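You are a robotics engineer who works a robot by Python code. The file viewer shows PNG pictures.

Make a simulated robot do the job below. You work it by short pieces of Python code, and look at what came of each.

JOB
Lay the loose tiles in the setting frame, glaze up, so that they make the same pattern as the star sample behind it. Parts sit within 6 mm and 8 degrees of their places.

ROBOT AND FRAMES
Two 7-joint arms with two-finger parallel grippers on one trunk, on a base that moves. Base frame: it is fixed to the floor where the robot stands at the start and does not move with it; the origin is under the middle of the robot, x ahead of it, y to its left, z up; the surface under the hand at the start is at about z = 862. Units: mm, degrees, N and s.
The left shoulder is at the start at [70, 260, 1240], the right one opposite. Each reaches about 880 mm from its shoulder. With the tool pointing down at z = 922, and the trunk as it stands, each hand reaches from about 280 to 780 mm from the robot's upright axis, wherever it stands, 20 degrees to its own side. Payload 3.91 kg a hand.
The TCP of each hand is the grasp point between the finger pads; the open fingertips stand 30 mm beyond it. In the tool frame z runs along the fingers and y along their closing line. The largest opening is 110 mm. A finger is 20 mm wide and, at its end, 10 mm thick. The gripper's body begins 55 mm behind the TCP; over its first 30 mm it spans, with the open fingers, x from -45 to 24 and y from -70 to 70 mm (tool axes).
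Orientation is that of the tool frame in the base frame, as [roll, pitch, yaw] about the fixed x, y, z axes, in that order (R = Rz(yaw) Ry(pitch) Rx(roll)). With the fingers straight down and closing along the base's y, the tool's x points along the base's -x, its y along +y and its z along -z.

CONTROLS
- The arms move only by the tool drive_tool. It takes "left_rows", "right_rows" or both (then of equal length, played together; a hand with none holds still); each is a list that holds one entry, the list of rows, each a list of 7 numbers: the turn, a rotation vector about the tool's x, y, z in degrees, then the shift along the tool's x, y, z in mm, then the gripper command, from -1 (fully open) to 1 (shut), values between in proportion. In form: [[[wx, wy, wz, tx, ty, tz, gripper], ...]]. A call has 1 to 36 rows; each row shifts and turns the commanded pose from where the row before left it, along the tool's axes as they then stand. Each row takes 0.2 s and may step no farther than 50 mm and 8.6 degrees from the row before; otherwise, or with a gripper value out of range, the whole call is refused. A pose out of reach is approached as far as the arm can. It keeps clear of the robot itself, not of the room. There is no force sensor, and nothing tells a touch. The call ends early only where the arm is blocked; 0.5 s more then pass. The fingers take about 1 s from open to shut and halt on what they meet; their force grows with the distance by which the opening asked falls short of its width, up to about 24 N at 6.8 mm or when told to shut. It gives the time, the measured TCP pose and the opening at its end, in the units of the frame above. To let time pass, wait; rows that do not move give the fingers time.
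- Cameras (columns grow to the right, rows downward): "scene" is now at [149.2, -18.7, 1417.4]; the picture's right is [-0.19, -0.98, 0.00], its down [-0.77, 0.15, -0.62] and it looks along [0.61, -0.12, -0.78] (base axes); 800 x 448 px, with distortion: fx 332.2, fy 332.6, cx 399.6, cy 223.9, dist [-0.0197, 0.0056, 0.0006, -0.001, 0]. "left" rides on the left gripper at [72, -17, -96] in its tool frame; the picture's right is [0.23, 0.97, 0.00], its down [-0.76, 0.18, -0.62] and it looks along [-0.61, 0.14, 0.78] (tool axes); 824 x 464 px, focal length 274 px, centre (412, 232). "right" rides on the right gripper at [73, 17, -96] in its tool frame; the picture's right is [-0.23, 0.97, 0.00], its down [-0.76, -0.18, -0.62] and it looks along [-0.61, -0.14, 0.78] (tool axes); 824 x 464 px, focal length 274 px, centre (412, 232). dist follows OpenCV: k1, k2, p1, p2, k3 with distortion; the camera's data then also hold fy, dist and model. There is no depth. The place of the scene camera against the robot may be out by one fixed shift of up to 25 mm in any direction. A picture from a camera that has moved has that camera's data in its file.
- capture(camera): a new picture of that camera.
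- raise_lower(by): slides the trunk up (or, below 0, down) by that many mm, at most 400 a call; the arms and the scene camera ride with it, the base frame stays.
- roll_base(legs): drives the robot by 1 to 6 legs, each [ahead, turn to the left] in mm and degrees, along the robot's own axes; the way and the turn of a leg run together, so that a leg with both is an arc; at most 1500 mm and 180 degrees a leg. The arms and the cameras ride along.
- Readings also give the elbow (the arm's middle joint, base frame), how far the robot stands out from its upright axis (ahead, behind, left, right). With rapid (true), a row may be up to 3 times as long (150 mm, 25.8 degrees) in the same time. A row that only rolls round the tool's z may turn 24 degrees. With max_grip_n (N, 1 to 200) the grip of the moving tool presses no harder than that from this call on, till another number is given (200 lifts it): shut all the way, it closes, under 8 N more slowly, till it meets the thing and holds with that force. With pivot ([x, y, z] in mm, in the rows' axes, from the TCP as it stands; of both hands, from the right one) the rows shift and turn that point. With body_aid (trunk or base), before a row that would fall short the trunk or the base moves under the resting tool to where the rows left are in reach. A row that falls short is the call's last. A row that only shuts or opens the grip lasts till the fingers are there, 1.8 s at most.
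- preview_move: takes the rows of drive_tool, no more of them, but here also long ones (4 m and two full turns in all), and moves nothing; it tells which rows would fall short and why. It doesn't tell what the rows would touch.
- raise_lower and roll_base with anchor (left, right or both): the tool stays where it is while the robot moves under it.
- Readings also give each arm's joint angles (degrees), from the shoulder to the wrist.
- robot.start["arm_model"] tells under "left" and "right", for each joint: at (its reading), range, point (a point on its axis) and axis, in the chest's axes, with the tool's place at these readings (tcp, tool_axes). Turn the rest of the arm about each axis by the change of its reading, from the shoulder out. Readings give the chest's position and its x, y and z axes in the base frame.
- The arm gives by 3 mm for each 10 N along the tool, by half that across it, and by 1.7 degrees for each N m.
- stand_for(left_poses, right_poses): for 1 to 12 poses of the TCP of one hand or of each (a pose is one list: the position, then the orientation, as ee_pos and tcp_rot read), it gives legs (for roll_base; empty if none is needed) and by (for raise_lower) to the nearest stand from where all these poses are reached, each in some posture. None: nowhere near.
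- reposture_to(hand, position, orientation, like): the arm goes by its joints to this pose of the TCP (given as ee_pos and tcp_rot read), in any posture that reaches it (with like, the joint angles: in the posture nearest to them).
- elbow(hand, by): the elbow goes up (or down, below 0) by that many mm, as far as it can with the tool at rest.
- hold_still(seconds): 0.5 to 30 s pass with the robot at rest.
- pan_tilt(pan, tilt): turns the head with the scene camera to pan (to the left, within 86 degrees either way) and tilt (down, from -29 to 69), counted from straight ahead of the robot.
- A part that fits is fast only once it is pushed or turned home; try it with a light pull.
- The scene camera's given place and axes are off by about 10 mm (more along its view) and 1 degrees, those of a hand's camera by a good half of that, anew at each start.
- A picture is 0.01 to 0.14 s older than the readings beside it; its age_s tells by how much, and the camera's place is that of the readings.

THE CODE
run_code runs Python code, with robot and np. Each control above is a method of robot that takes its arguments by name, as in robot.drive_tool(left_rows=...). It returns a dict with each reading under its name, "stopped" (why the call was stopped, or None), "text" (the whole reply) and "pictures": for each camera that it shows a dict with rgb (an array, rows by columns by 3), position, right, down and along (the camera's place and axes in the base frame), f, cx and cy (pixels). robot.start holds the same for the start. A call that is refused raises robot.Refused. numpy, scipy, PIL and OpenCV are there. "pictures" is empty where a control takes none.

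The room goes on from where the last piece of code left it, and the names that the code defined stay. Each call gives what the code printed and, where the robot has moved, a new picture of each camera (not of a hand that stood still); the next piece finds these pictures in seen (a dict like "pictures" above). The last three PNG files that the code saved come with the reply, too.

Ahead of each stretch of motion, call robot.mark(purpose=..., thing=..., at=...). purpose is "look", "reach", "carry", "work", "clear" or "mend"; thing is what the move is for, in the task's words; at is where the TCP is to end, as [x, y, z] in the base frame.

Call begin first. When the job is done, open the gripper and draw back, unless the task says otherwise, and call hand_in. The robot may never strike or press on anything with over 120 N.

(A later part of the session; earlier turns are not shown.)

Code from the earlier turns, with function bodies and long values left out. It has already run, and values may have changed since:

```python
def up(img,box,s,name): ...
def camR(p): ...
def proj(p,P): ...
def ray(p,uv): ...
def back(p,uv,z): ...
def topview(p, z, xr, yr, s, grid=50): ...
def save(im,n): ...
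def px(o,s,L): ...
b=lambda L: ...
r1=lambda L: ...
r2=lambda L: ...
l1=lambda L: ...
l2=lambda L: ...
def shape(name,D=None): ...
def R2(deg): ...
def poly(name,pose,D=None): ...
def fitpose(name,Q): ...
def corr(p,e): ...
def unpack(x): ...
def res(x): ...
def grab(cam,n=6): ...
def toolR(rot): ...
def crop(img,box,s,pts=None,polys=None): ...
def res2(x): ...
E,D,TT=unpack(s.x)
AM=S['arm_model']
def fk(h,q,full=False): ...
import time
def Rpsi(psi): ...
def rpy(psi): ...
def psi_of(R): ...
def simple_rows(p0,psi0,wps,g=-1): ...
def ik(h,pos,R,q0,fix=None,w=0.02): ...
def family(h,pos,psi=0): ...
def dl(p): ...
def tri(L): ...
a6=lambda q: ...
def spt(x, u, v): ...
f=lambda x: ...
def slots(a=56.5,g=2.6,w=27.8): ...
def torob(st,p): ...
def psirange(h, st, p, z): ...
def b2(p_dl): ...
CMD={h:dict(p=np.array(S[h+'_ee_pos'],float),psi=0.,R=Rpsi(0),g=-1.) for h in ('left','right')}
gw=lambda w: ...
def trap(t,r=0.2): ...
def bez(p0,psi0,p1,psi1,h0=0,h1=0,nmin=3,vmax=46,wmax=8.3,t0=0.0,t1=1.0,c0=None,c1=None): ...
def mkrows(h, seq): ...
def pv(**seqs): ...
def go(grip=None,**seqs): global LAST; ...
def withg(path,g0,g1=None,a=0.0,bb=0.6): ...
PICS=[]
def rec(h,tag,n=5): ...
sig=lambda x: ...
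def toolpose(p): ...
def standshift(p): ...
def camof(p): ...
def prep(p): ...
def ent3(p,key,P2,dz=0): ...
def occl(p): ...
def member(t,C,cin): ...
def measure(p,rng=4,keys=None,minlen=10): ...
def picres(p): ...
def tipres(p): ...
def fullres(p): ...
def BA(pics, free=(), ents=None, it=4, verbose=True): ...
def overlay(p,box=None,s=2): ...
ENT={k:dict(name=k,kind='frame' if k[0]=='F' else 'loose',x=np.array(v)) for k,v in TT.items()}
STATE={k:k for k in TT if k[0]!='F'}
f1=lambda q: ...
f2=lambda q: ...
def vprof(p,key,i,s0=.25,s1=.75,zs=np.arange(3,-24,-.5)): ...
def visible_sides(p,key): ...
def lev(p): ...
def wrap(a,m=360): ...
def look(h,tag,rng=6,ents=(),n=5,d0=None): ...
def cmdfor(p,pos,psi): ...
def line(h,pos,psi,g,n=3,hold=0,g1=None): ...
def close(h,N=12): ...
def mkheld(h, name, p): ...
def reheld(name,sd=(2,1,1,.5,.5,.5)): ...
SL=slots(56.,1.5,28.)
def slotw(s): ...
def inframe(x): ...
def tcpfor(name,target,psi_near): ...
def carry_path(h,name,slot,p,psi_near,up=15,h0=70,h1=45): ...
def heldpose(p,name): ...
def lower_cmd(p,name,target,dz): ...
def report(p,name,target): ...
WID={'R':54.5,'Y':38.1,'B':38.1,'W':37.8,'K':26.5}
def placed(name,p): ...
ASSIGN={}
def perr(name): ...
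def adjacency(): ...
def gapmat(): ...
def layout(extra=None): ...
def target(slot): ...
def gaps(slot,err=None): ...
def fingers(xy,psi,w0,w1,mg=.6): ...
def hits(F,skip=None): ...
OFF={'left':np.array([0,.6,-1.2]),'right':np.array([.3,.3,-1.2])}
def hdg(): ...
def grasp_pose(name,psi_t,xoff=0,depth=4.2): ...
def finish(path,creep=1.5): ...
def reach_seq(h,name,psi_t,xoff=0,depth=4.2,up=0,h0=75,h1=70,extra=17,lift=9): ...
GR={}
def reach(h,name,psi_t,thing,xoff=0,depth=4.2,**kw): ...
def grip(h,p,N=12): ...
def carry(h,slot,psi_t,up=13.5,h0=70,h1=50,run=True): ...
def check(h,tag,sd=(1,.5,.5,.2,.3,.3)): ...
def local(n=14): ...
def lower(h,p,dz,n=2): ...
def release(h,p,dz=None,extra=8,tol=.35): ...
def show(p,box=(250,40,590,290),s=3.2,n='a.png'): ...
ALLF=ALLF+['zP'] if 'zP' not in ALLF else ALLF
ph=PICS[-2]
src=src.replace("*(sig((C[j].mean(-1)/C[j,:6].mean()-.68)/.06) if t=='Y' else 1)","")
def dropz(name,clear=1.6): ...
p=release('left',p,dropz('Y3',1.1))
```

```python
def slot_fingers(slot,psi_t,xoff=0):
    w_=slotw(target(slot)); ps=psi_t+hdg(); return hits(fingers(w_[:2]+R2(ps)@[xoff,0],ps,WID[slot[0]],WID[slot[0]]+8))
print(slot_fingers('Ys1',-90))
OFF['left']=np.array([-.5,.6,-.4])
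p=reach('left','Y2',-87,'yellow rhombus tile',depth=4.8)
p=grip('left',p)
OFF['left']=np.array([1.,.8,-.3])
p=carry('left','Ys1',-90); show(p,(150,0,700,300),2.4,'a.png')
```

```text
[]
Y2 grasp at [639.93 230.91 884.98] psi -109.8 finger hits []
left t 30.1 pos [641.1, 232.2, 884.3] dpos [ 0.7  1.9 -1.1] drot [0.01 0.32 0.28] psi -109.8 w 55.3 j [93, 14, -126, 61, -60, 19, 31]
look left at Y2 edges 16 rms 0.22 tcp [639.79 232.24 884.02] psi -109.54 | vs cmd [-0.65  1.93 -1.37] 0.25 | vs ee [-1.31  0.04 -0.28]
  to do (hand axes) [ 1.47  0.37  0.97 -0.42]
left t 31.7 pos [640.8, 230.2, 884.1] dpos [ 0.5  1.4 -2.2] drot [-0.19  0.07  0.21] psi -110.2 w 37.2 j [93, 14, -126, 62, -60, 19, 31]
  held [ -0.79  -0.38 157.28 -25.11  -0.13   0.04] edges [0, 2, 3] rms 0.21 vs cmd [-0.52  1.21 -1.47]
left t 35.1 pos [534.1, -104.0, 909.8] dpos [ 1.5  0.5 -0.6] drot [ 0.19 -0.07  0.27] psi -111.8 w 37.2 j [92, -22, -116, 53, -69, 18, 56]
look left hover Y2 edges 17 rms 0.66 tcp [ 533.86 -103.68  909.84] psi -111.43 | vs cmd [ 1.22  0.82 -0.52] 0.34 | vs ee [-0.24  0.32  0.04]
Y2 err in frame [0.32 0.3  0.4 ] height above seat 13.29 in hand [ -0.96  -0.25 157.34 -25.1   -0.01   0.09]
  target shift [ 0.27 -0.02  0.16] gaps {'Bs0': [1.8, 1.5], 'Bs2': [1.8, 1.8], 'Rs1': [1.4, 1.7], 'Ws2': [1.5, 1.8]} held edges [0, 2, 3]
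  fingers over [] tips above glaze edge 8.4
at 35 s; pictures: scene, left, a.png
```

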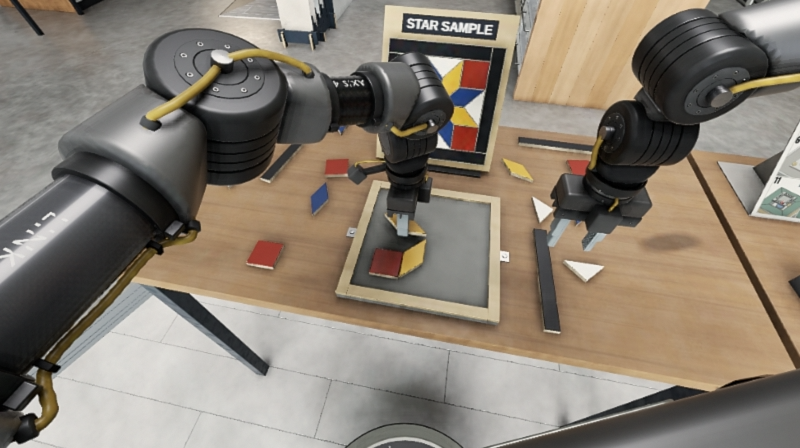

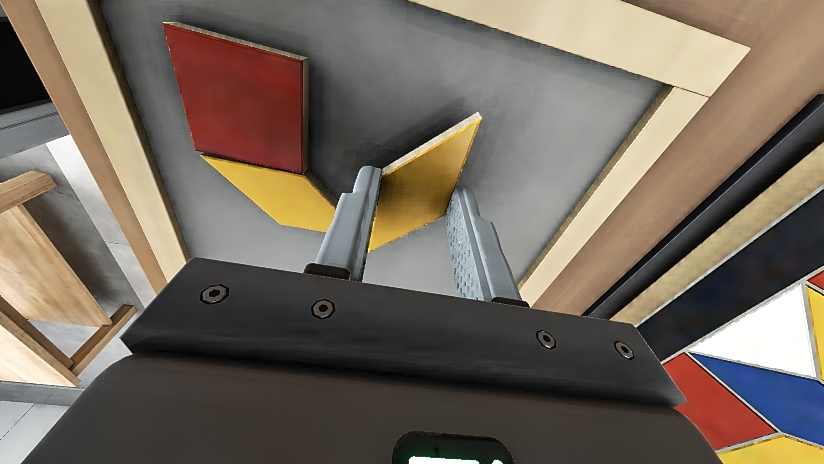

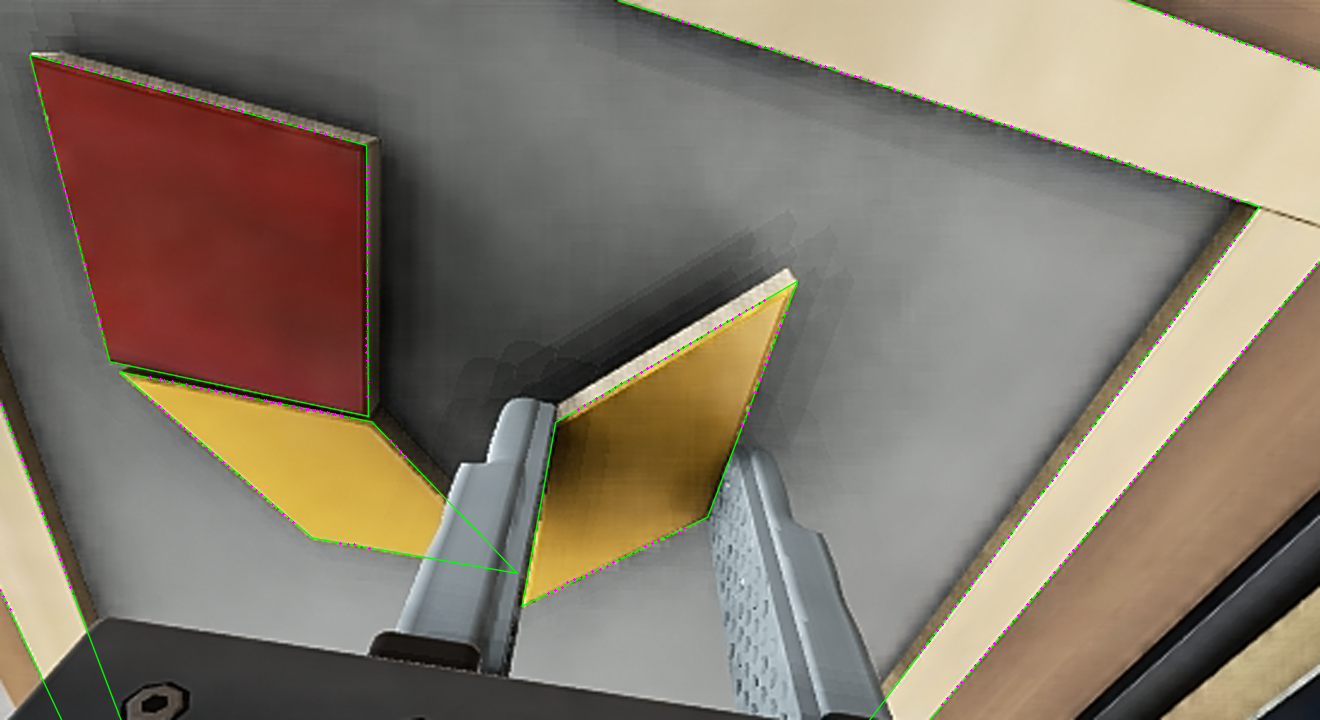

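```python
def resid(p,thr=.45): print([(o[0],o[1],round(float(r),1)) for r,o in zip(picres(p)*p['_s'],p['obs']) if abs(r)>thr])
resid(p); print(perr('Y3'),perr('R3'))
p=lower('left',p,0.7,n=3); resid(p)
```

```text
[('R3p', 2, 2.9), ('R3p', 2, 2.3)]
[ 0.54 -0.31  1.  ] [-0.23 -0.59  0.2 ]
left t 36.1 pos [532.6, -105.0, 897.3] dpos [ 0.4 -0.3 -0.5] drot [ 0.09 -0.04  0.17] psi -112.2 w 37.2 j [91, -23, -117, 52, -68, 17, 56]
look left down Y2 edges 17 rms 0.68 tcp [ 532.36 -104.47  897.63] psi -111.95 | vs cmd [ 0.14  0.19 -0.14] 0.22 | vs ee [-0.24  0.53  0.33]
Y2 err in frame [-0.75 -1.   -0.07] height above seat 1.11 in hand [ -0.99  -0.24 157.39 -25.08   0.09   0.09]
  target shift [0.26 0.01 0.15] gaps {'Bs0': [1.6, 1.6], 'Bs2': [1.3, 1.4], 'Rs1': [2.0, 2.0], 'Ws2': [1.6, 1.7]} held edges [0, 2, 3]
  fingers over [] tips above glaze edge -3.8
[('R3p', 2, 2.9), ('R3p', 2, 2.4)]
at 36 s; pictures: scene, left
```

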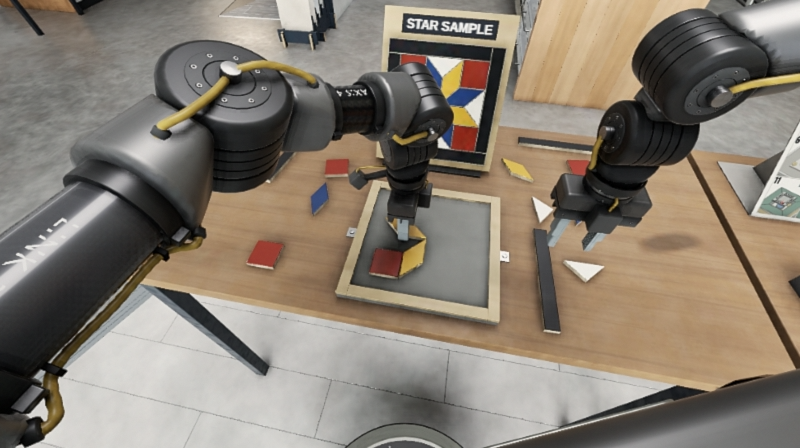

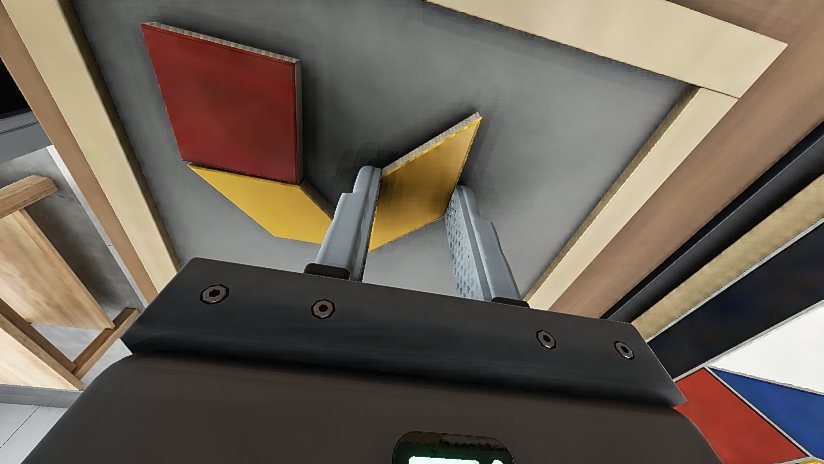

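```python
p=release('left',p,0.2); resid(p); show(p,(130,0,600,290),2.6)
```

```text
left t 37.0 pos [533.8, -104.2, 896.4] dpos [ 0.5 -0.2 -0.5] drot [ 0.09 -0.04  0.2 ] psi -112.1 w 46.3 j [91, -23, -117, 51, -68, 18, 55]
look left open Y2 edges 16 rms 0.70 tcp [ 534.01 -104.04  897.07] psi -111.88 | vs cmd [ 0.72 -0.03  0.21] 0.22 | vs ee [0.21 0.16 0.67]
  PLACED Y2 Ys1 [0.8  0.02 0.26] gaps {'Bs0': [1.7, 1.6], 'Bs2': [2.0, 1.8], 'Rs1': [1.4, 1.5], 'Ws2': [1.7, 1.8]} edges [0, 1, 2, 3] own rms 0.23
[('R3p', 2, 3.0), ('R3p', 2, 2.4)]
at 37 s; pictures: scene, left, a.png
```

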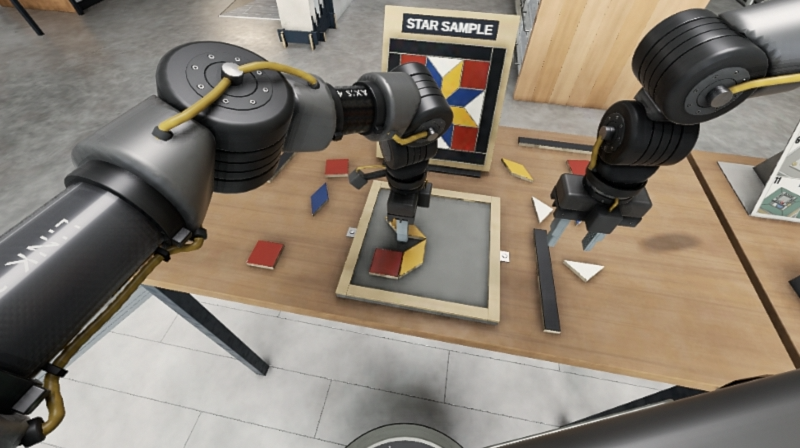

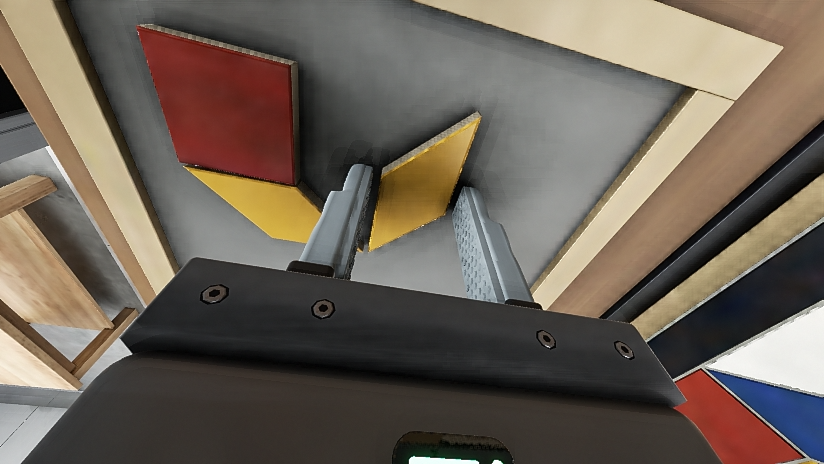

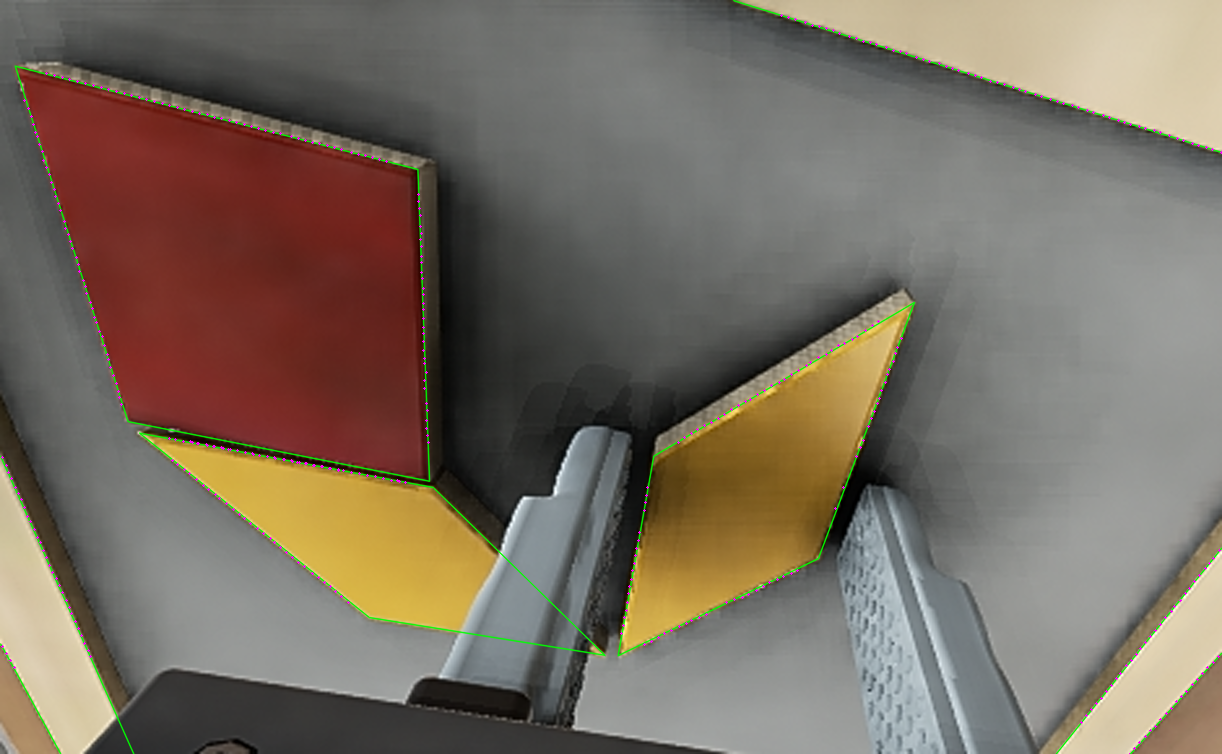

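```python
BA(PICS,ALLF,it=2); print({n:perr(n) for n in ASSIGN})
# reach margin map for the left arm (mirror for right), tool down, as a function of x,y,dz
def margin(h,pos):
    rg=np.array(AM[h]['range'])[:6]; best=-99; bq=None; sgn=1 if h=='left' else -1
    d=np.array(pos[:2])-[70,260*sgn]; az=np.degrees(np.arctan2(d[1]*sgn,d[0]))
    for j3 in (-140,-128,-116,-104):
        q,el,ok=ik(h,np.array(pos,float),Rpsi(-120*sgn),[100,np.clip(az+28,-15,120),j3,85,-60,10,60*sgn],fix=2)
        if ok:
            m=np.minimum(q[:6]-rg[:,0],rg[:,1]-q[:6]); m[3]=min(q[3]-25,144-q[3]-3); m[2]=99
            if m.min()>best: best=m.min(); bq=q
    return best
from scipy.interpolate import RegularGridInterpolator as RGI
rs=np.arange(150,700,35.); azs=np.arange(-70,121,10.); dzs=np.array([-60,0,60,120.])
t0=time.time()
MM=np.array([[[max(-25,margin('left',[70+r*np.cos(np.radians(a)),260+r*np.sin(np.radians(a)),895-1244-dz])) for dz in dzs] for a in azs] for r in rs]); print(time.time()-t0)
MI=RGI((rs,azs,dzs),MM,bounds_error=False,fill_value=-25)
print('az',azs)
for j in (1,2):
    print('dz',dzs[j]); print(np.c_[rs,MM[:,:,j].round(0)].astype(int))
```

```text
rms px 0.14 n 1056 Mleft=[ 74.91 -18.18 -98.95   0.4    0.15   0.1    0.32]±[0.19 0.12 0.21 0.03 0.04 0.04 0.08] Mright=[ 64.66  14.18 -88.64   0.44   0.63   0.22   0.17]±[0.27 0.17 0.35 0.07 0.06 0.05 0.15] Es=[-4.18 19.4  -6.14  0.59 -0.35 -0.31]±[1.29 1.28 1.2  0.07 0.07 0.05] sR=[54.39]±[0.06] sD=[53.74]±[0.06] sT=[53.53]±[0.05] KL=[217.54]±[0.29] KW=[26.33]±[0.07] FO=[288.22]±[0.27] FI=[248.57]±[0.24] zT=[859.75]±[0.27] zF=[868.07]±[0.26] fw=[9.86]±[0.06] fo=[1.4]±[0.1] zP=[871.57]±[0.26]
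{'R3': array([-0.24, -0.6 ,  0.18]), 'Y3': array([ 0.4 , -0.23,  0.96]), 'Y2': array([0.69, 0.04, 0.29])}
34.75245523452759
az [-70. -60. -50. -40. -30. -20. -10.   0.  10.  20.  30.  40.  50.  60.  70.  80.  90. 100. 110. 120.]
dz 0.0
[[150 -25 -23 -19 -19 -20 -20 -20 -20 -20 -20 -20 -20 -20 -20 -20 -19 -17 -15 -16 -19]
 [185 -18 -14 -11 -12 -12 -12 -12 -13 -13 -13 -13 -14 -14 -15 -14 -12 -12 -10 -13 -15]
 [220  -9  -8  -6  -6  -6  -6  -6  -6  -7  -7  -7  -7  -8  -8  -7  -6 -23  -5  -6  -5]
 [255  -9  -1   0   0   0   0   0   0   0   0  -1  -1  -1  -1  -1   0 -25  -1   0   1]
 [290 -10   1   6   6   6   6   6   6   6   6   6   6   6   6   6   6 -25   6   0   6]
 [325  -4   0  11  13  13  13  13  13  13  13  13  13  10  12  13  13  13 -13   1  13]
 [360  -6   2  10  20  20  20  20  20  20  20  20  20  11  12  14  20  19  -7   3  16]
 [395  -8   2   8  18  24  27  28  27  27  27  27  21  13  11  13  19  25  -3   4  16]
 [430 -10   0   6  16  22  32  34  35  35  32  28  23  15  11  13  17  26   0  22  27]
 [465 -13  -3   7  14  20  30  36  39  36  32  29  24  18  11  13  16  28   1  21  15]
 [500 -16  -7   3  11  20  28  34  38  36  33  30  26  21  12  13  16  31   2  20  10]
 [535 -21 -11  -1   7  17  24  31  38  35  33  30  27  23  17  13  17  35  27  35  15]
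 [570 -25 -16  -7   3  12  20  27  36  34  33  31  28  25  21  13  17  39  28  30  16]
 [605 -25 -25 -16  -6   4  14  23  27  26  26  25  25  24  23  21  17  30  36  30  18]
 [640 -25 -25 -25 -25 -25 -25 -25 -25 -25 -25 -25 -25 -25 -25  -5   1  14 -25 -25 -25]
 [675 -25 -25 -25 -25 -25 -25 -25 -25 -25 -25 -25 -25 -25 -25 -25 -25 -25 -25 -25 -25]]
dz 60.0
[[150 -12 -11 -10 -10  -9  -9  -9  -9  -9  -8  -8  -8  -8  -8  -7  -7  -6  -6  -8 -10]
 [185 -11  -6  -4  -4  -4  -4  -4  -3  -3  -3  -3  -3  -3  -3  -3  -2  -2  -2  -3  -4]
 [220  -6   1   1   2   2   2   2   2   2   2   2   2   2   2   2   2   2   2   2  -1]
 [255  -9   0   7   7   7   7   7   7   7   7   7   7   7   7   7   7   7   7   7   7]
 [290  -2   4   9  13  13  13  13  13  13  13  13  13  13  13  13  13  13  13  13  13]
 [325  -4   5  12  17  20  20  20  20  20  20  20  20  20  20  20  19  19  19  19  19]
 [360  -7   2  12  16  26  26  26  26  26  26  26  26  26  26  26  26  25  25   7  26]
 [395  -9   0   9  18  24  31  33  33  33  33  33  32  28  27  33  33  32  31  32  33]
 [430  -7   0   7  17  22  32  37  40  39  37  36  33  30  26  32  40  38  39  39  29]
 [465 -11  -2   5  14  20  30  35  41  40  38  36  34  31  26  31  42  39  42  28  10]
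 [500 -15  -6   3  10  20  27  33  41  40  38  37  35  33  29  30  42  41  44  26  12]
 [535 -20 -11  -2   8  16  23  30  40  39  38  37  36  35  32  29  40  44  48  25  13]
 [570 -25 -17  -8   2  10  19  28  36  36  35  35  35  35  35  33  36  42  38  26  15]
 [605 -25 -25 -19  -9   1  11  17  17  18  18  18  18  19  19  20  21  29  15  10  14]
 [640 -25 -25 -25 -25 -25 -25 -25 -25 -25 -25 -25 -25 -25 -25  -2   6   9 -25 -25 -25]
 [675 -25 -25 -25 -25 -25 -25 -25 -25 -25 -25 -25 -25 -25 -25 -25 -25 -25 -25 -25 -25]]
at 37 s; pictures: none, as the robot has not moved
```

```python
def pvpt(h,q,z,ps):
    rows=simple_rows(CMD[h]['p'],CMD[h]['psi'],[((q[0]+CMD[h]['p'][0])/2,(q[1]+CMD[h]['p'][1])/2,980,(ps+CMD[h]['psi'])/2),(q[0],q[1],z+45,ps),(q[0],q[1],z,ps)],0)
    t_=robot.preview_move(**{h+'_rows':[rows]})['text']; return 'ok' if 'every' in t_ else t_[27:260]
for n,ps in (('R4',-194),('R4',-104),('Y4',-310.6),('Y4',-175),('B4',-198),('W3',-194),('W4',-112)):
    print(n,ps,pvpt('right',ENT[n]['x'],886,ps))
def mg(h,st,p,dz):
    q=torob(st,p); s=1 if h=='left' else -1; d=np.array([q[0]-70,q[1]*s-260]); r=np.hypot(*d)
    m=float(MI([min(r,600),np.degrees(np.arctan2(d[1],d[0])),dz])[0]); return min(m,(668-np.hypot(r,160+dz))/3,(np.hypot(*q)-270)/3)
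FD=dl(ENT['FO']['x']); TD={k:dl(ENT[k]['x']) for k in TT}; SD_={s:FD+SL[s][:2] for s in SL}
Lt=['R1','Y1','B1','B2','W1','W2','K1','K2']
for Ls in (['Rs1','Rs7','Ys7','Bs0','Bs2','Ws0','Ws2','Ks0','Ks2'],['Rs1','Rs7','Ys7','Bs0','Bs2','Ws0','Ws2','Ks6','Ks2']):
    out=[]
    for d in range(100,231,15):
        for l in range(60,300,20):
            for hd in range(-50,11,5):
                for dz in (0,30,60):
                    st=np.array([d,l,hd]); m=99
                    for pnt in [TD[k] for k in ('W1','Y1')]+[SD_[s] for s in Ls]+[TD[k] for k in Lt]:
                        m=min(m,mg('left',st,pnt,dz))
                        if m<2: break
                    if m>=2: out.append((round(m,1),d,l,hd,dz))
    print(sorted(out)[::-1][:14]); print(sorted([o for o in out if o[4]==0])[::-1][:8])
```

```text
R4 -194 : row 2, 3 (row 2: joint 3 at its end (1 is at the shoulder); short by 5.0 mm and 0.0 degrees; another posture of the arm reaches the last pose; with body_aid the robot looks for a place from which the rows are in reach)
R4 -104 : row 2, 3 (row 2: joint 3 at its end (1 is at the shoulder); short by 5.0 mm and 1.0 degrees; another posture of the arm reaches the last pose; with body_aid the robot looks for a place from which the rows are in reach)
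Y4 -310.6 ok
Y4 -175 ok
B4 -198 ok
W3 -194 ok
W4 -112 ok
[(7.6, 115, 200, -35, 60), (7.5, 175, 140, -20, 60), (7.5, 160, 160, -25, 60), (7.5, 100, 220, -40, 60), (np.float64(7.3), 130, 180, -30, 60), (7.2, 190, 140, -15, 60), (np.float64(7.0), 190, 120, -15, 60), (6.8, 145, 180, -30, 60), (np.float64(6.4), 160, 160, -20, 60), (6.4, 130, 200, -35, 60), (6.4, 100, 240, -45, 60), (6.3, 205, 140, -10, 60), (6.3, 175, 160, -25, 60), (6.3, 115, 220, -40, 60)]
[(4.0, 145, 140, -20, 0), (np.float64(3.7), 160, 120, -15, 0), (3.5, 205, 100, -5, 0), (np.float64(2.9), 175, 120, -10, 0), (2.9, 130, 160, -25, 0), (np.float64(2.9), 115, 160, -25, 0), (2.8, 190, 120, -10, 0), (2.7, 130, 160, -20, 0)]
[(7.6, 115, 200, -35, 60), (7.5, 175, 140, -20, 60), (7.5, 160, 160, -25, 60), (7.5, 100, 220, -40, 60), (np.float64(7.3), 130, 180, -30, 60), (np.float64(7.0), 190, 120, -15, 60), (6.8, 145, 180, -30, 60), (np.float64(6.4), 160, 160, -20, 60), (6.4, 130, 200, -35, 60), (6.4, 100, 240, -45, 60), (6.3, 175, 160, -25, 60), (6.3, 115, 220, -40, 60), (6.3, 100, 220, -45, 60), (6.2, 145, 180, -25, 60)]
[(4.0, 145, 140, -20, 0), (np.float64(3.7), 160, 120, -15, 0), (np.float64(2.9), 175, 120, -10, 0), (2.9, 130, 160, -25, 0), (np.float64(2.9), 115, 160, -25, 0), (2.8, 190, 120, -10, 0), (2.7, 130, 160, -20, 0), (2.5, 160, 140, -15, 0)]
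at 37 s; pictures: scene
```

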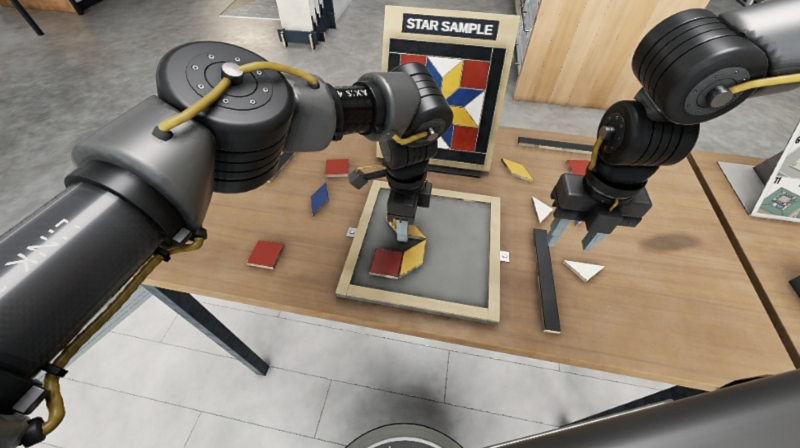

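```python
OFF['left']=np.array([-.5,1.,-.8])
p=reach('left','B3',-20,'blue rhombus tile',depth=3.9)
p=grip('left',p)
OFF['left']=np.array([1.,.9,-.6])
p=carry('left','Bs2',-90,up=13); resid(p); show(p,(150,0,700,300),2.4,'a.png')
```

```text
B3 grasp at [662.15  65.76 885.85] psi -42.8 finger hits []
left t 40.2 pos [663.0, 64.1, 886.4] dpos [ 0.3 -0.7 -0.3] drot [0.14 0.15 0.04] psi -42.8 w 54.5 j [87, -15, -134, 25, -65, 37, 97]
look left at B3 edges 27 rms 0.24 tcp [663.02  66.35 886.82] psi -42.78 | vs cmd [0.37 1.59 0.17] 0.06 | vs ee [0.02 2.25 0.42]
  to do (hand axes) [-0.49 -0.96 -0.97 -0.09]
left t 41.7 pos [661.5, 63.9, 885.7] dpos [-0.1 -0.5  0. ] drot [0.14 0.15 0.13] psi -42.9 w 37.3 j [87, -15, -134, 25, -65, 36, 97]
  held [  0.19  -0.37  22.47 -25.77  -0.03   0.17] edges [0, 1, 2, 3] rms 0.26 vs cmd [ 0.89  1.83 -0.17]
left t 44.5 pos [496.3, -87.3, 909.9] dpos [-0.1  0.9 -1. ] drot [ 0.09 -0.04  0.05] psi -111.6 w 37.5 j [97, -18, -118, 71, -63, 15, 69]
look left hover B3 edges 17 rms 0.15 tcp [496.68 -87.8  910.21] psi -111.55 | vs cmd [ 0.26  0.37 -0.73] 0.10 | vs ee [ 0.38 -0.5   0.31]
B3 err in frame [-0.47 -0.62  0.14] height above seat 12.81 in hand [  0.16  -0.36  22.52 -25.85   0.08   0.26]
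  target shift [0.3 0.4 0.5] gaps {'Ys1*': [2.4, 2.1], 'Ys3*': [1.2, 0.9], 'Rs3*': [1.1, 1.5], 'Ws2': [1.8, 2.2]} held edges [0, 1, 2, 3]
  fingers over ['Y2', 'Y3', 'R3'] tips above glaze edge 8.7
[('R3p', 1, -0.5)]
at 45 s; pictures: scene, left, a.png
```

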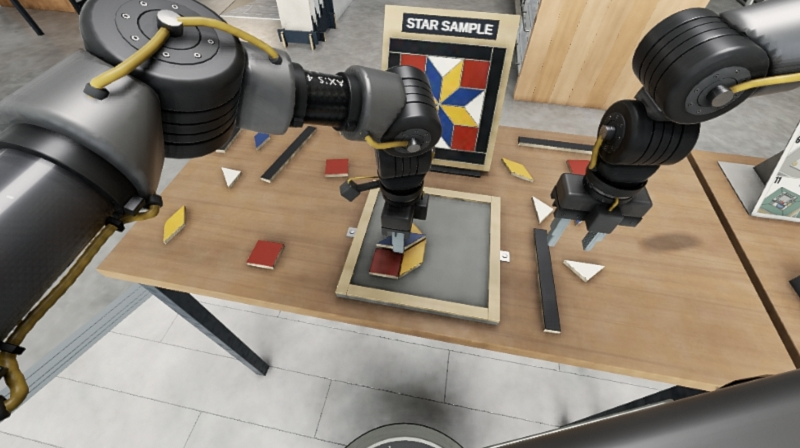

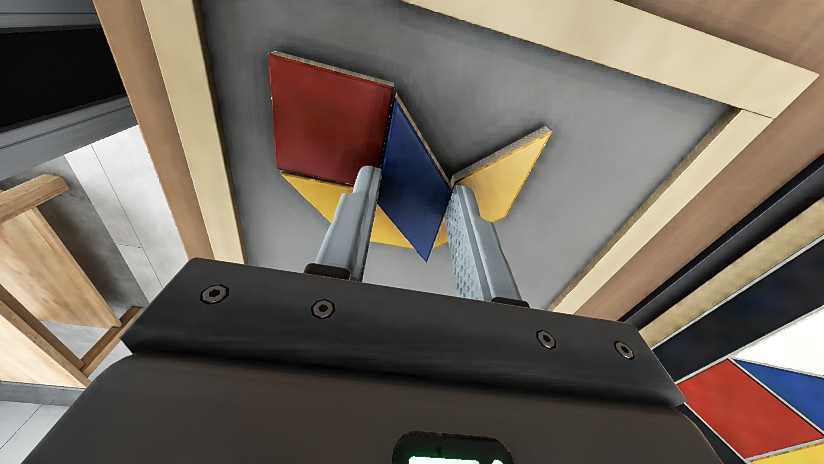

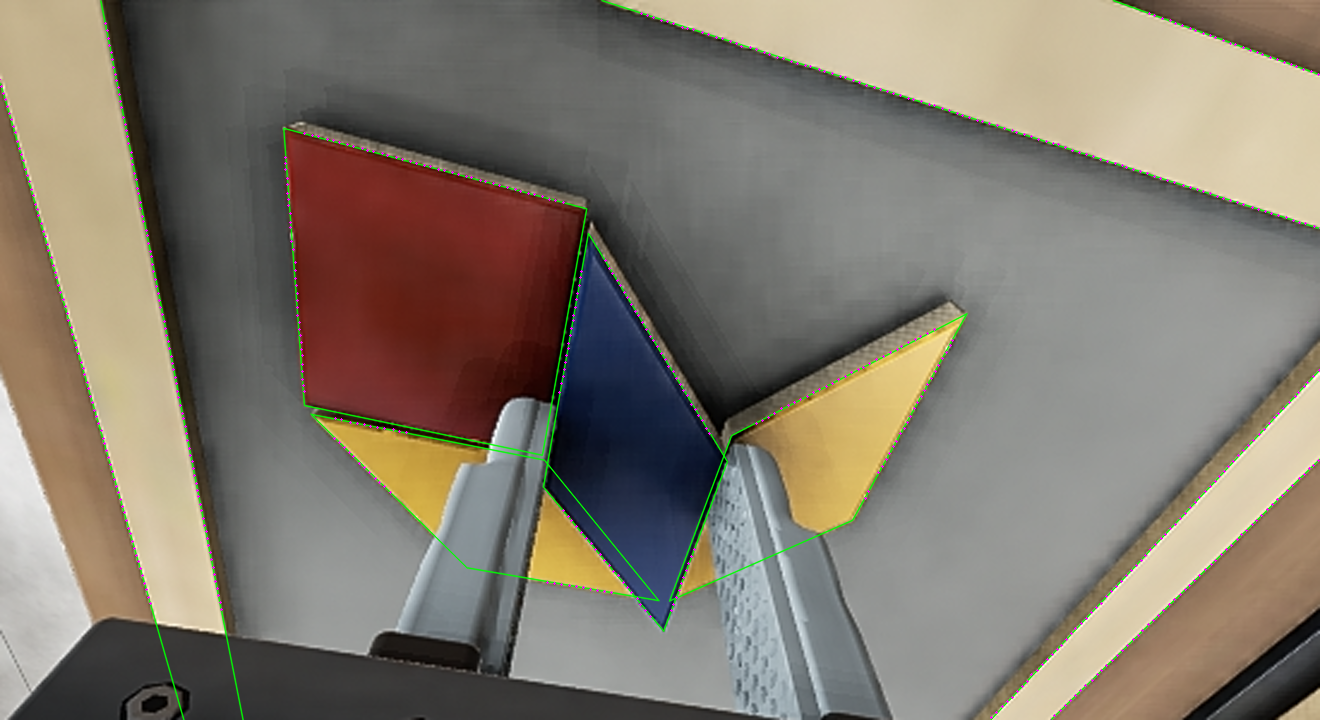

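```python
p=lower('left',p,dropz('B3',1.7)); resid(p)
```

```text
left t 45.4 pos [498.1, -86.3, 905.6] dpos [1.  1.5 1.6] drot [ 0.09 -0.04  0.29] psi -111.8 w 37.5 j [96, -18, -119, 71, -63, 15, 69]
look left down B3 edges 19 rms 0.66 tcp [497.73 -87.74 903.59] psi -111.50 | vs cmd [ 0.64  0.04 -0.39] 0.29 | vs ee [-0.37 -1.44 -2.01]
B3 err in frame [ 0.59 -0.19  0.34] height above seat 6.29 in hand [  0.23  -0.24  22.68 -25.74   0.21   0.06]
  target shift [0.31 0.35 0.51] gaps {'Ys1*': [1.4, 0.9], 'Ys3*': [2.2, 2.1], 'Rs3*': [2.1, 2.6], 'Ws2': [1.5, 2.0]} held edges [0, 1, 2, 3]
  fingers over ['Y2', 'Y3', 'R3'] tips above glaze edge 2.0
[('R3p', 1, -0.6), ('R3p', 2, 2.8), ('R3p', 2, 2.5), ('R3p', 3, -1.0)]
at 45 s; pictures: scene, left
```

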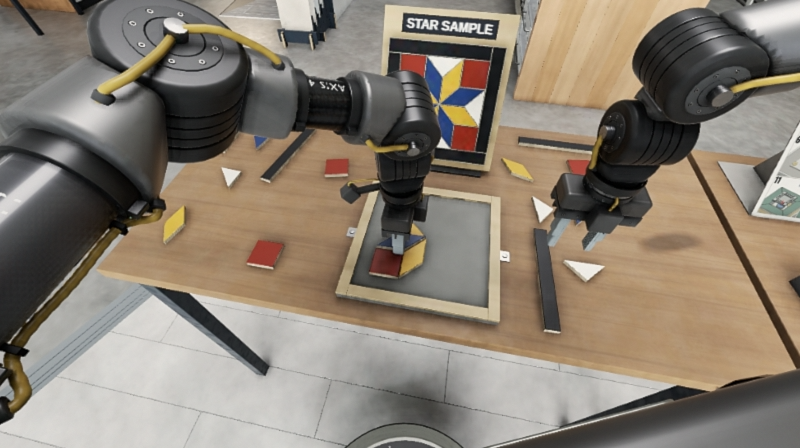

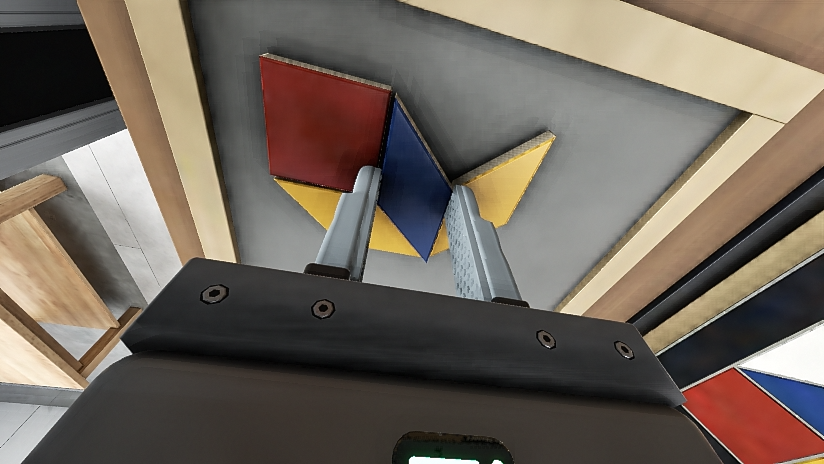

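```python
s_=open('act.py').read()
s_=s_.replace("""lever={'K':108,'R':35}.get(name[0],45)
""","""lever={'K':108,'R':35}.get(name[0],45)
    pos=c['p']+(pos-c['p'])*[.75,.75,1]; ps=c['psi']+(ps-c['psi'])*.9
""").replace("OFF={'left':np.array([0,.6,-1.2]),'right':np.array([.3,.3,-1.2])}","OFF=globals().get('OFF')").replace("GR={}","GR=globals().get('GR',{})")
open('act.py','w').write(s_); exec(s_)
p=release('left',p,dropz('B3',1.6)); resid(p); show(p,(230,20,600,290),3)
```

```text
left t 46.4 pos [495.9, -88.5, 903.0] dpos [-0.8 -1.  -0.6] drot [0.04 0.09 0.1 ] psi -112.1 w 46.6 j [96, -18, -119, 71, -63, 15, 69]
look left open B3 edges 22 rms 0.57 tcp [497.22 -88.09 902.36] psi -112.01 | vs cmd [ 0.48 -0.61 -1.19] 0.09 | vs ee [ 1.32  0.41 -0.64]
  PLACED B3 Bs2 [-0.1  -0.54 -0.02] gaps {'Ys1*': [2.3, 2.5], 'Ys3*': [1.1, 0.3], 'Rs3*': [1.8, 1.5], 'Ws2': [2.0, 1.9]} edges [0, 1, 2, 3] own rms 0.70
[('B3p', 0, 1.6), ('B3p', 1, 0.5), ('B3p', 3, 0.6), ('B3p', 3, 0.8), ('Y3p', 2, -1.3), ('R3p', 2, 2.5), ('R3p', 3, 0.6), ('R3p', 3, 1.0)]
at 46 s; pictures: scene, left, a.png
```

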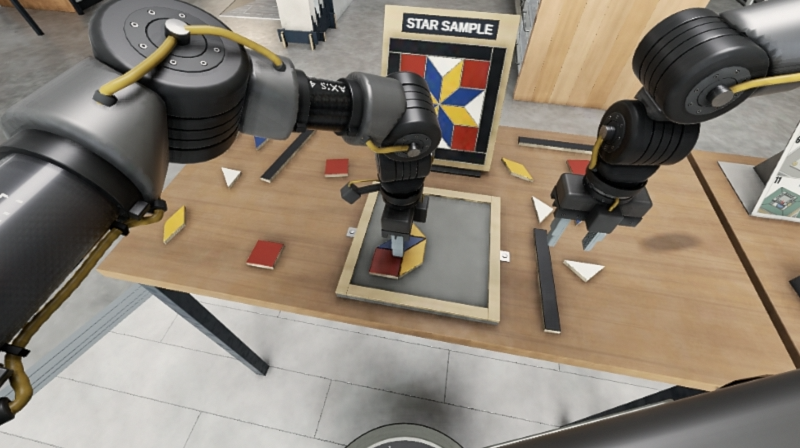

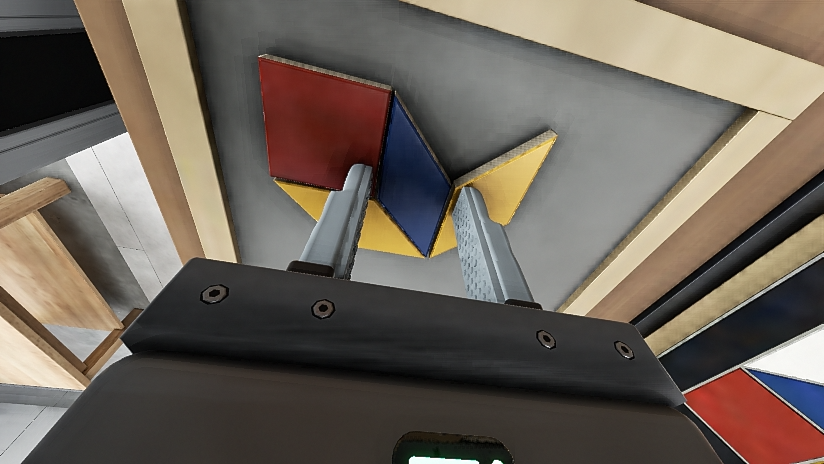

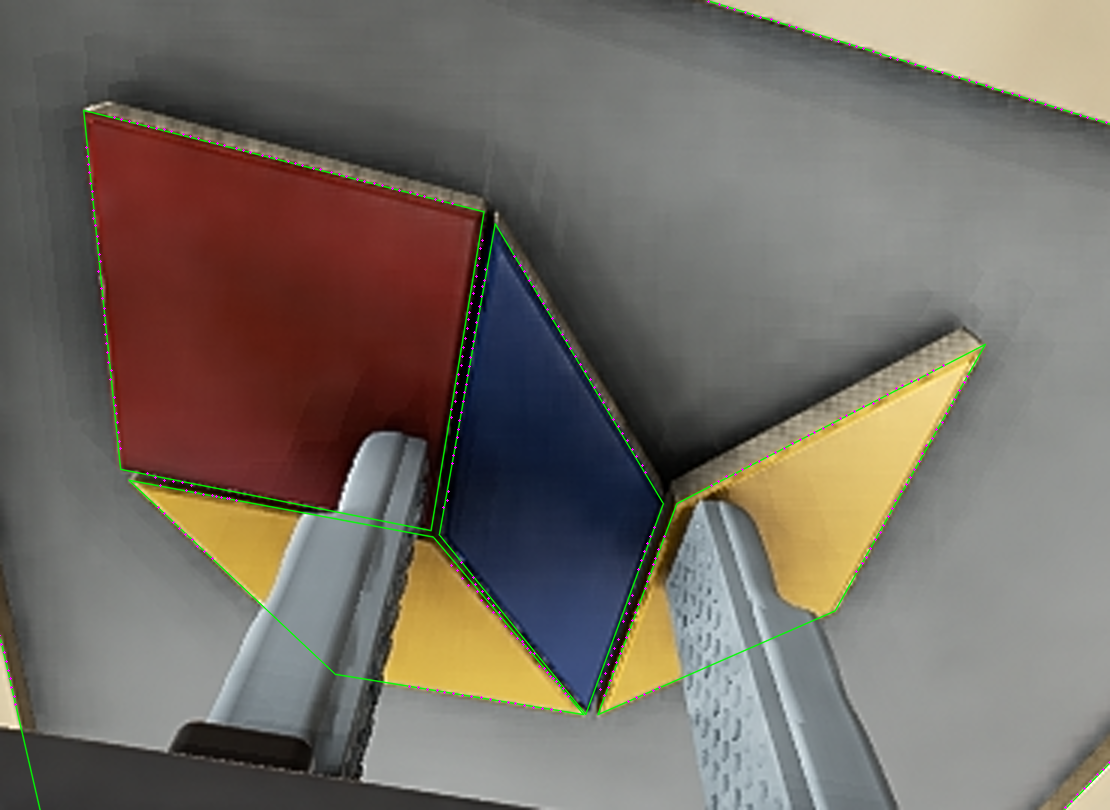

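```python
src=open('vis.py').read()
src=src.replace("""            for av in aa: out.append""","""            if e['kind']!='loose' and t!='F':
                mid=((A+Bv)/2+no*4)[:2] if t!='K' else (X[len(X)//2]+no*4)[:2]
                if V[0,2]<G['zP']+3 and any(ENT[k2]['kind']=='placed' and k2!=key and cv2.pointPolygonTest(poly(ENT[k2]['name'],ENT[k2]['x'],G).astype(np.float32),tuple(map(float,mid)),False)>0 for k2 in p['state'].values()): sg*=3
            for av in aa: out.append""")
open('vis.py','w').write(src); exec(src)
s_=open('act.py').read()
s_=s_.replace("""ENT[key]['pri'][1][3]=.15
""","""ENT[key]['pri'][1][3]=.15
        if name[0]=='K': t,pm=lev(q); ENT[key]['pri'][0][0]=(R2(-pm)@(x[:2]-t[:2]))[0]; ENT[key]['pri'][1][0]=.02
""").replace("k=reheld(name,sd); p=look","k=reheld(name,(.02,)+tuple(sd[1:]) if name[0]=='K' else sd); p=look").replace("nmin=7,t0=.08,t1=.88)),1.)","nmin=7,t0=.16 if name[0]=='K' else .08,t1=.88)),1.)")
open('act.py','w').write(s_); exec(s_)
for q in PICS[-8:]: measure(q,2)
BA(PICS,ALLF,it=2); print({n:perr(n) for n in ASSIGN}, ENT['K4']['x'])
c=CMD['left']; x=ENT['R2']['x']
sl=[(c['p']+[0,0,9],c['psi'],c['g'])]+withg(bez(c['p']+[0,0,9],c['psi'],[x[0]-10,x[1]+20,990],x[2]-90,60,0,nmin=8),c['g'],gw(72),.2,.9)
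pos,ps=grasp_pose('K4',-179,0,3.6); c=CMD['right']
sr=withg(finish(bez(c['p'],c['psi'],pos-OFF['right'],ps,-30,30,nmin=len(sl)-1)),c['g'])
print(len(sl),len(sr),pv(left=sl,right=sr))
GR['right']=('K4',-179,0,3.6,'black border strip')
robot.mark(purpose='reach',thing='black border strip',at=sr[-1][0].tolist())
go(left=sl,right=sr)
pL_=look('left','park'); p=look('right','at K4'); resid(p)
t,pm=lev(p); print(np.r_[R2(-ps)@(pos-t)[:2],pos[2]-t[2],wrap(ps-pm)]); show(p,(60,0,700,310),2.2)
```

```text
rms px 0.14 n 1278 Mleft=[ 74.85 -18.14 -98.9    0.39   0.15   0.08   0.33]±[0.17 0.12 0.19 0.03 0.03 0.04 0.08] Mright=[ 64.59  14.26 -88.54   0.44   0.67   0.21   0.17]±[0.27 0.17 0.34 0.07 0.06 0.05 0.15] Es=[-3.83 19.27 -5.95  0.61 -0.33 -0.34]±[1.28 1.27 1.19 0.07 0.06 0.05] sR=[54.36]±[0.05] sD=[53.73]±[0.06] sT=[53.52]±[0.05] KL=[217.39]±[0.28] KW=[26.38]±[0.06] FO=[288.14]±[0.26] FI=[248.51]±[0.22] zT=[859.76]±[0.24] zF=[868.09]±[0.24] fw=[9.85]±[0.06] fo=[1.36]±[0.09] zP=[871.6]±[0.24]
{'R3': array([-0.21, -0.58,  0.21]), 'Y3': array([ 0.44, -0.3 ,  0.97]), 'Y2': array([0.75, 0.14, 0.27]), 'B3': array([ 0.09, -0.41,  0.22])} [ 380.77 -341.89  -20.32]
13 13 every row is in reach
left t 49.5 pos [523.3, 197.0, 991.1] dpos [-0.1 -0.6  1.1] drot [0.22 0.02 0.21] psi -111.9 w 72.6 j [110, 23, -121, 103, -64, 12, 56]
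right t 49.5 pos [382.7, -342.1, 886.9] dpos [ 2.2  0.1 -0.5] drot [-0.13 -0.06 -0.18] psi -200.3 w 45.9 j [98, 52, -125, 127, -64, -13, 2]
look left park edges 14 rms 0.17 tcp [523.8  196.83 990.75] psi -111.80 | vs cmd [ 0.38 -0.82  0.75] 0.10 | vs ee [ 0.5  -0.17 -0.35]
look right at K4 edges 16 rms 0.35 tcp [ 381.34 -340.47  885.55] psi 159.59 | vs cmd [ 0.87  1.72 -1.81] -0.10 | vs ee [-1.36  1.63 -1.35]
[('Y3p', 1, -0.5), ('Y3p', 3, 1.1), ('Y3p', 3, 1.1), ('K4', 0, -0.6)]
[0.04 1.53 0.61 0.1 ]
at 50 s; pictures: scene, right, left, a.png
```

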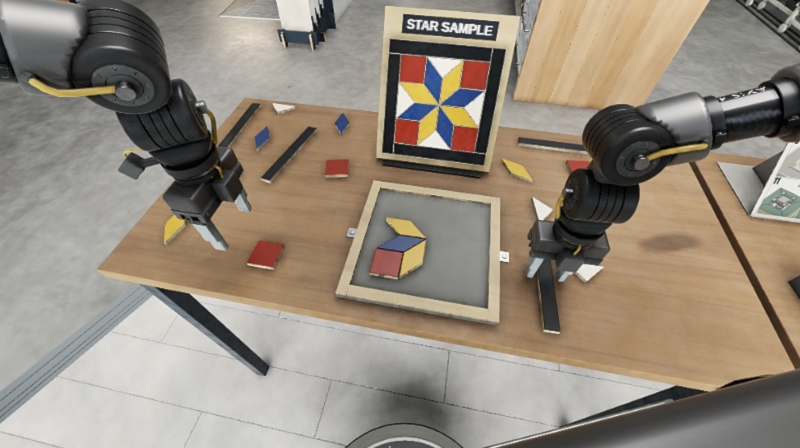

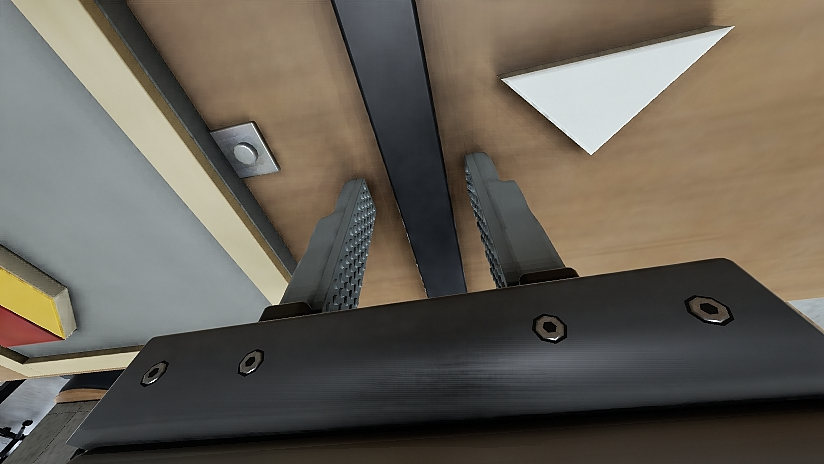

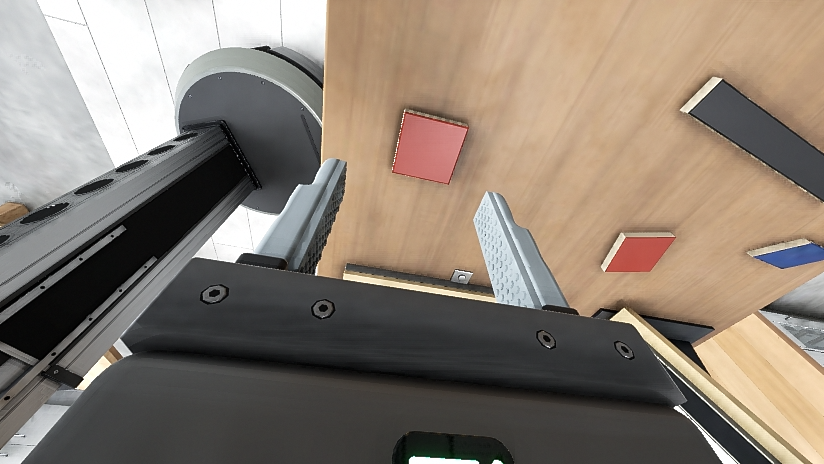

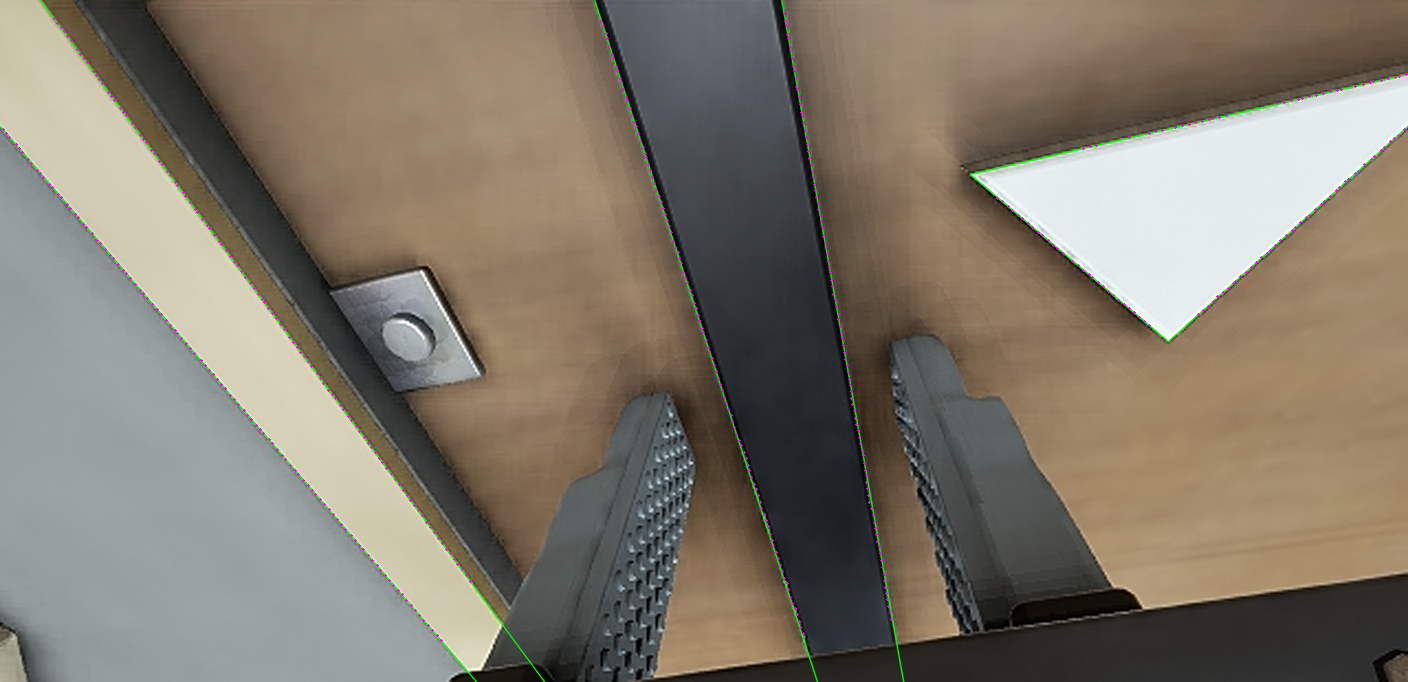

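```python
BA(PICS,ALLF,it=2); print(ENT['K4']['x'],ENT['W4']['x'])
p=grip('right',p,18); resid(p)
OFF['right']=np.array([.8,.8,-1.3])
p=carry('right','Ks4',-270,up=14,h0=75,h1=50); resid(p); show(p,(0,0,824,330),1.8)
```

```text
rms px 0.14 n 1338 Mleft=[ 74.83 -18.16 -98.9    0.39   0.14   0.09   0.33]±[0.17 0.12 0.18 0.03 0.03 0.04 0.08] Mright=[ 64.54  14.19 -88.32   0.47   0.64   0.22   0.1 ]±[0.25 0.16 0.32 0.06 0.05 0.05 0.14] Es=[-3.67 19.21 -6.13  0.61 -0.32 -0.33]±[1.27 1.27 1.17 0.07 0.06 0.05] sR=[54.37]±[0.05] sD=[53.74]±[0.06] sT=[53.53]±[0.04] KL=[217.44]±[0.27] KW=[26.32]±[0.05] FO=[288.27]±[0.24] FI=[248.62]±[0.21] zT=[859.75]±[0.23] zF=[868.07]±[0.23] fw=[9.85]±[0.06] fo=[1.34]±[0.09] zP=[871.64]±[0.23]
[ 380.82 -342.11  -20.3 ] [ 371.57 -419.82   68.19]
right t 50.9 pos [380.4, -343.9, 886.9] dpos [ 0.6 -0.3 -1. ] drot [-0.   0.   0.3] psi -200.2 w 26.3 j [98, 52, -125, 128, -64, -13, 1]
  held [  -1.06    0.11 -180.16  -26.47    0.06   -0.06] edges [0, 2] rms 0.29 vs cmd [ 0.04  1.96 -1.69]
[('Y3p', 3, 1.0), ('Y3p', 3, 1.1)]
right t 54.9 pos [390.5, -111.3, 912.7] dpos [ 1.1 -0.7 -0.7] drot [-0.05  0.13 -0.27] psi -292.0 w 26.3 j [96, 13, -115, 123, -67, -7, 129]
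look right hover K4 edges 13 rms 0.48 tcp [ 390.68 -109.08  912.4 ] psi 67.83 | vs cmd [ 1.33  1.51 -1.01] -0.14 | vs ee [ 0.18  2.22 -0.3 ]
K4 err in frame [-0.32  0.79 -0.49] height above seat 14.49 in hand [  -1.06    0.62 -180.51  -26.27   -0.06    0.2 ]
  target shift [-0.48  0.21 -0.01] gaps {'Rs3*': [1.0, 1.7], 'Rs5': [1.7, 2.1], 'Ks2': [1.1, 1.3], 'Ws4': [1.3, 1.8], 'Ks6': [2.4, 2.2], 'FI*': [1.6, -0.3, 2.6, 2.3]} held edges [0, 2]
  fingers over [] tips above glaze edge 10.8
[('B3p', 3, 0.8), ('B3p', 3, 0.6), ('K4hh', 0, 1.7), ('K4hh', 2, 1.0)]
at 55 s; pictures: scene, right, a.png
```

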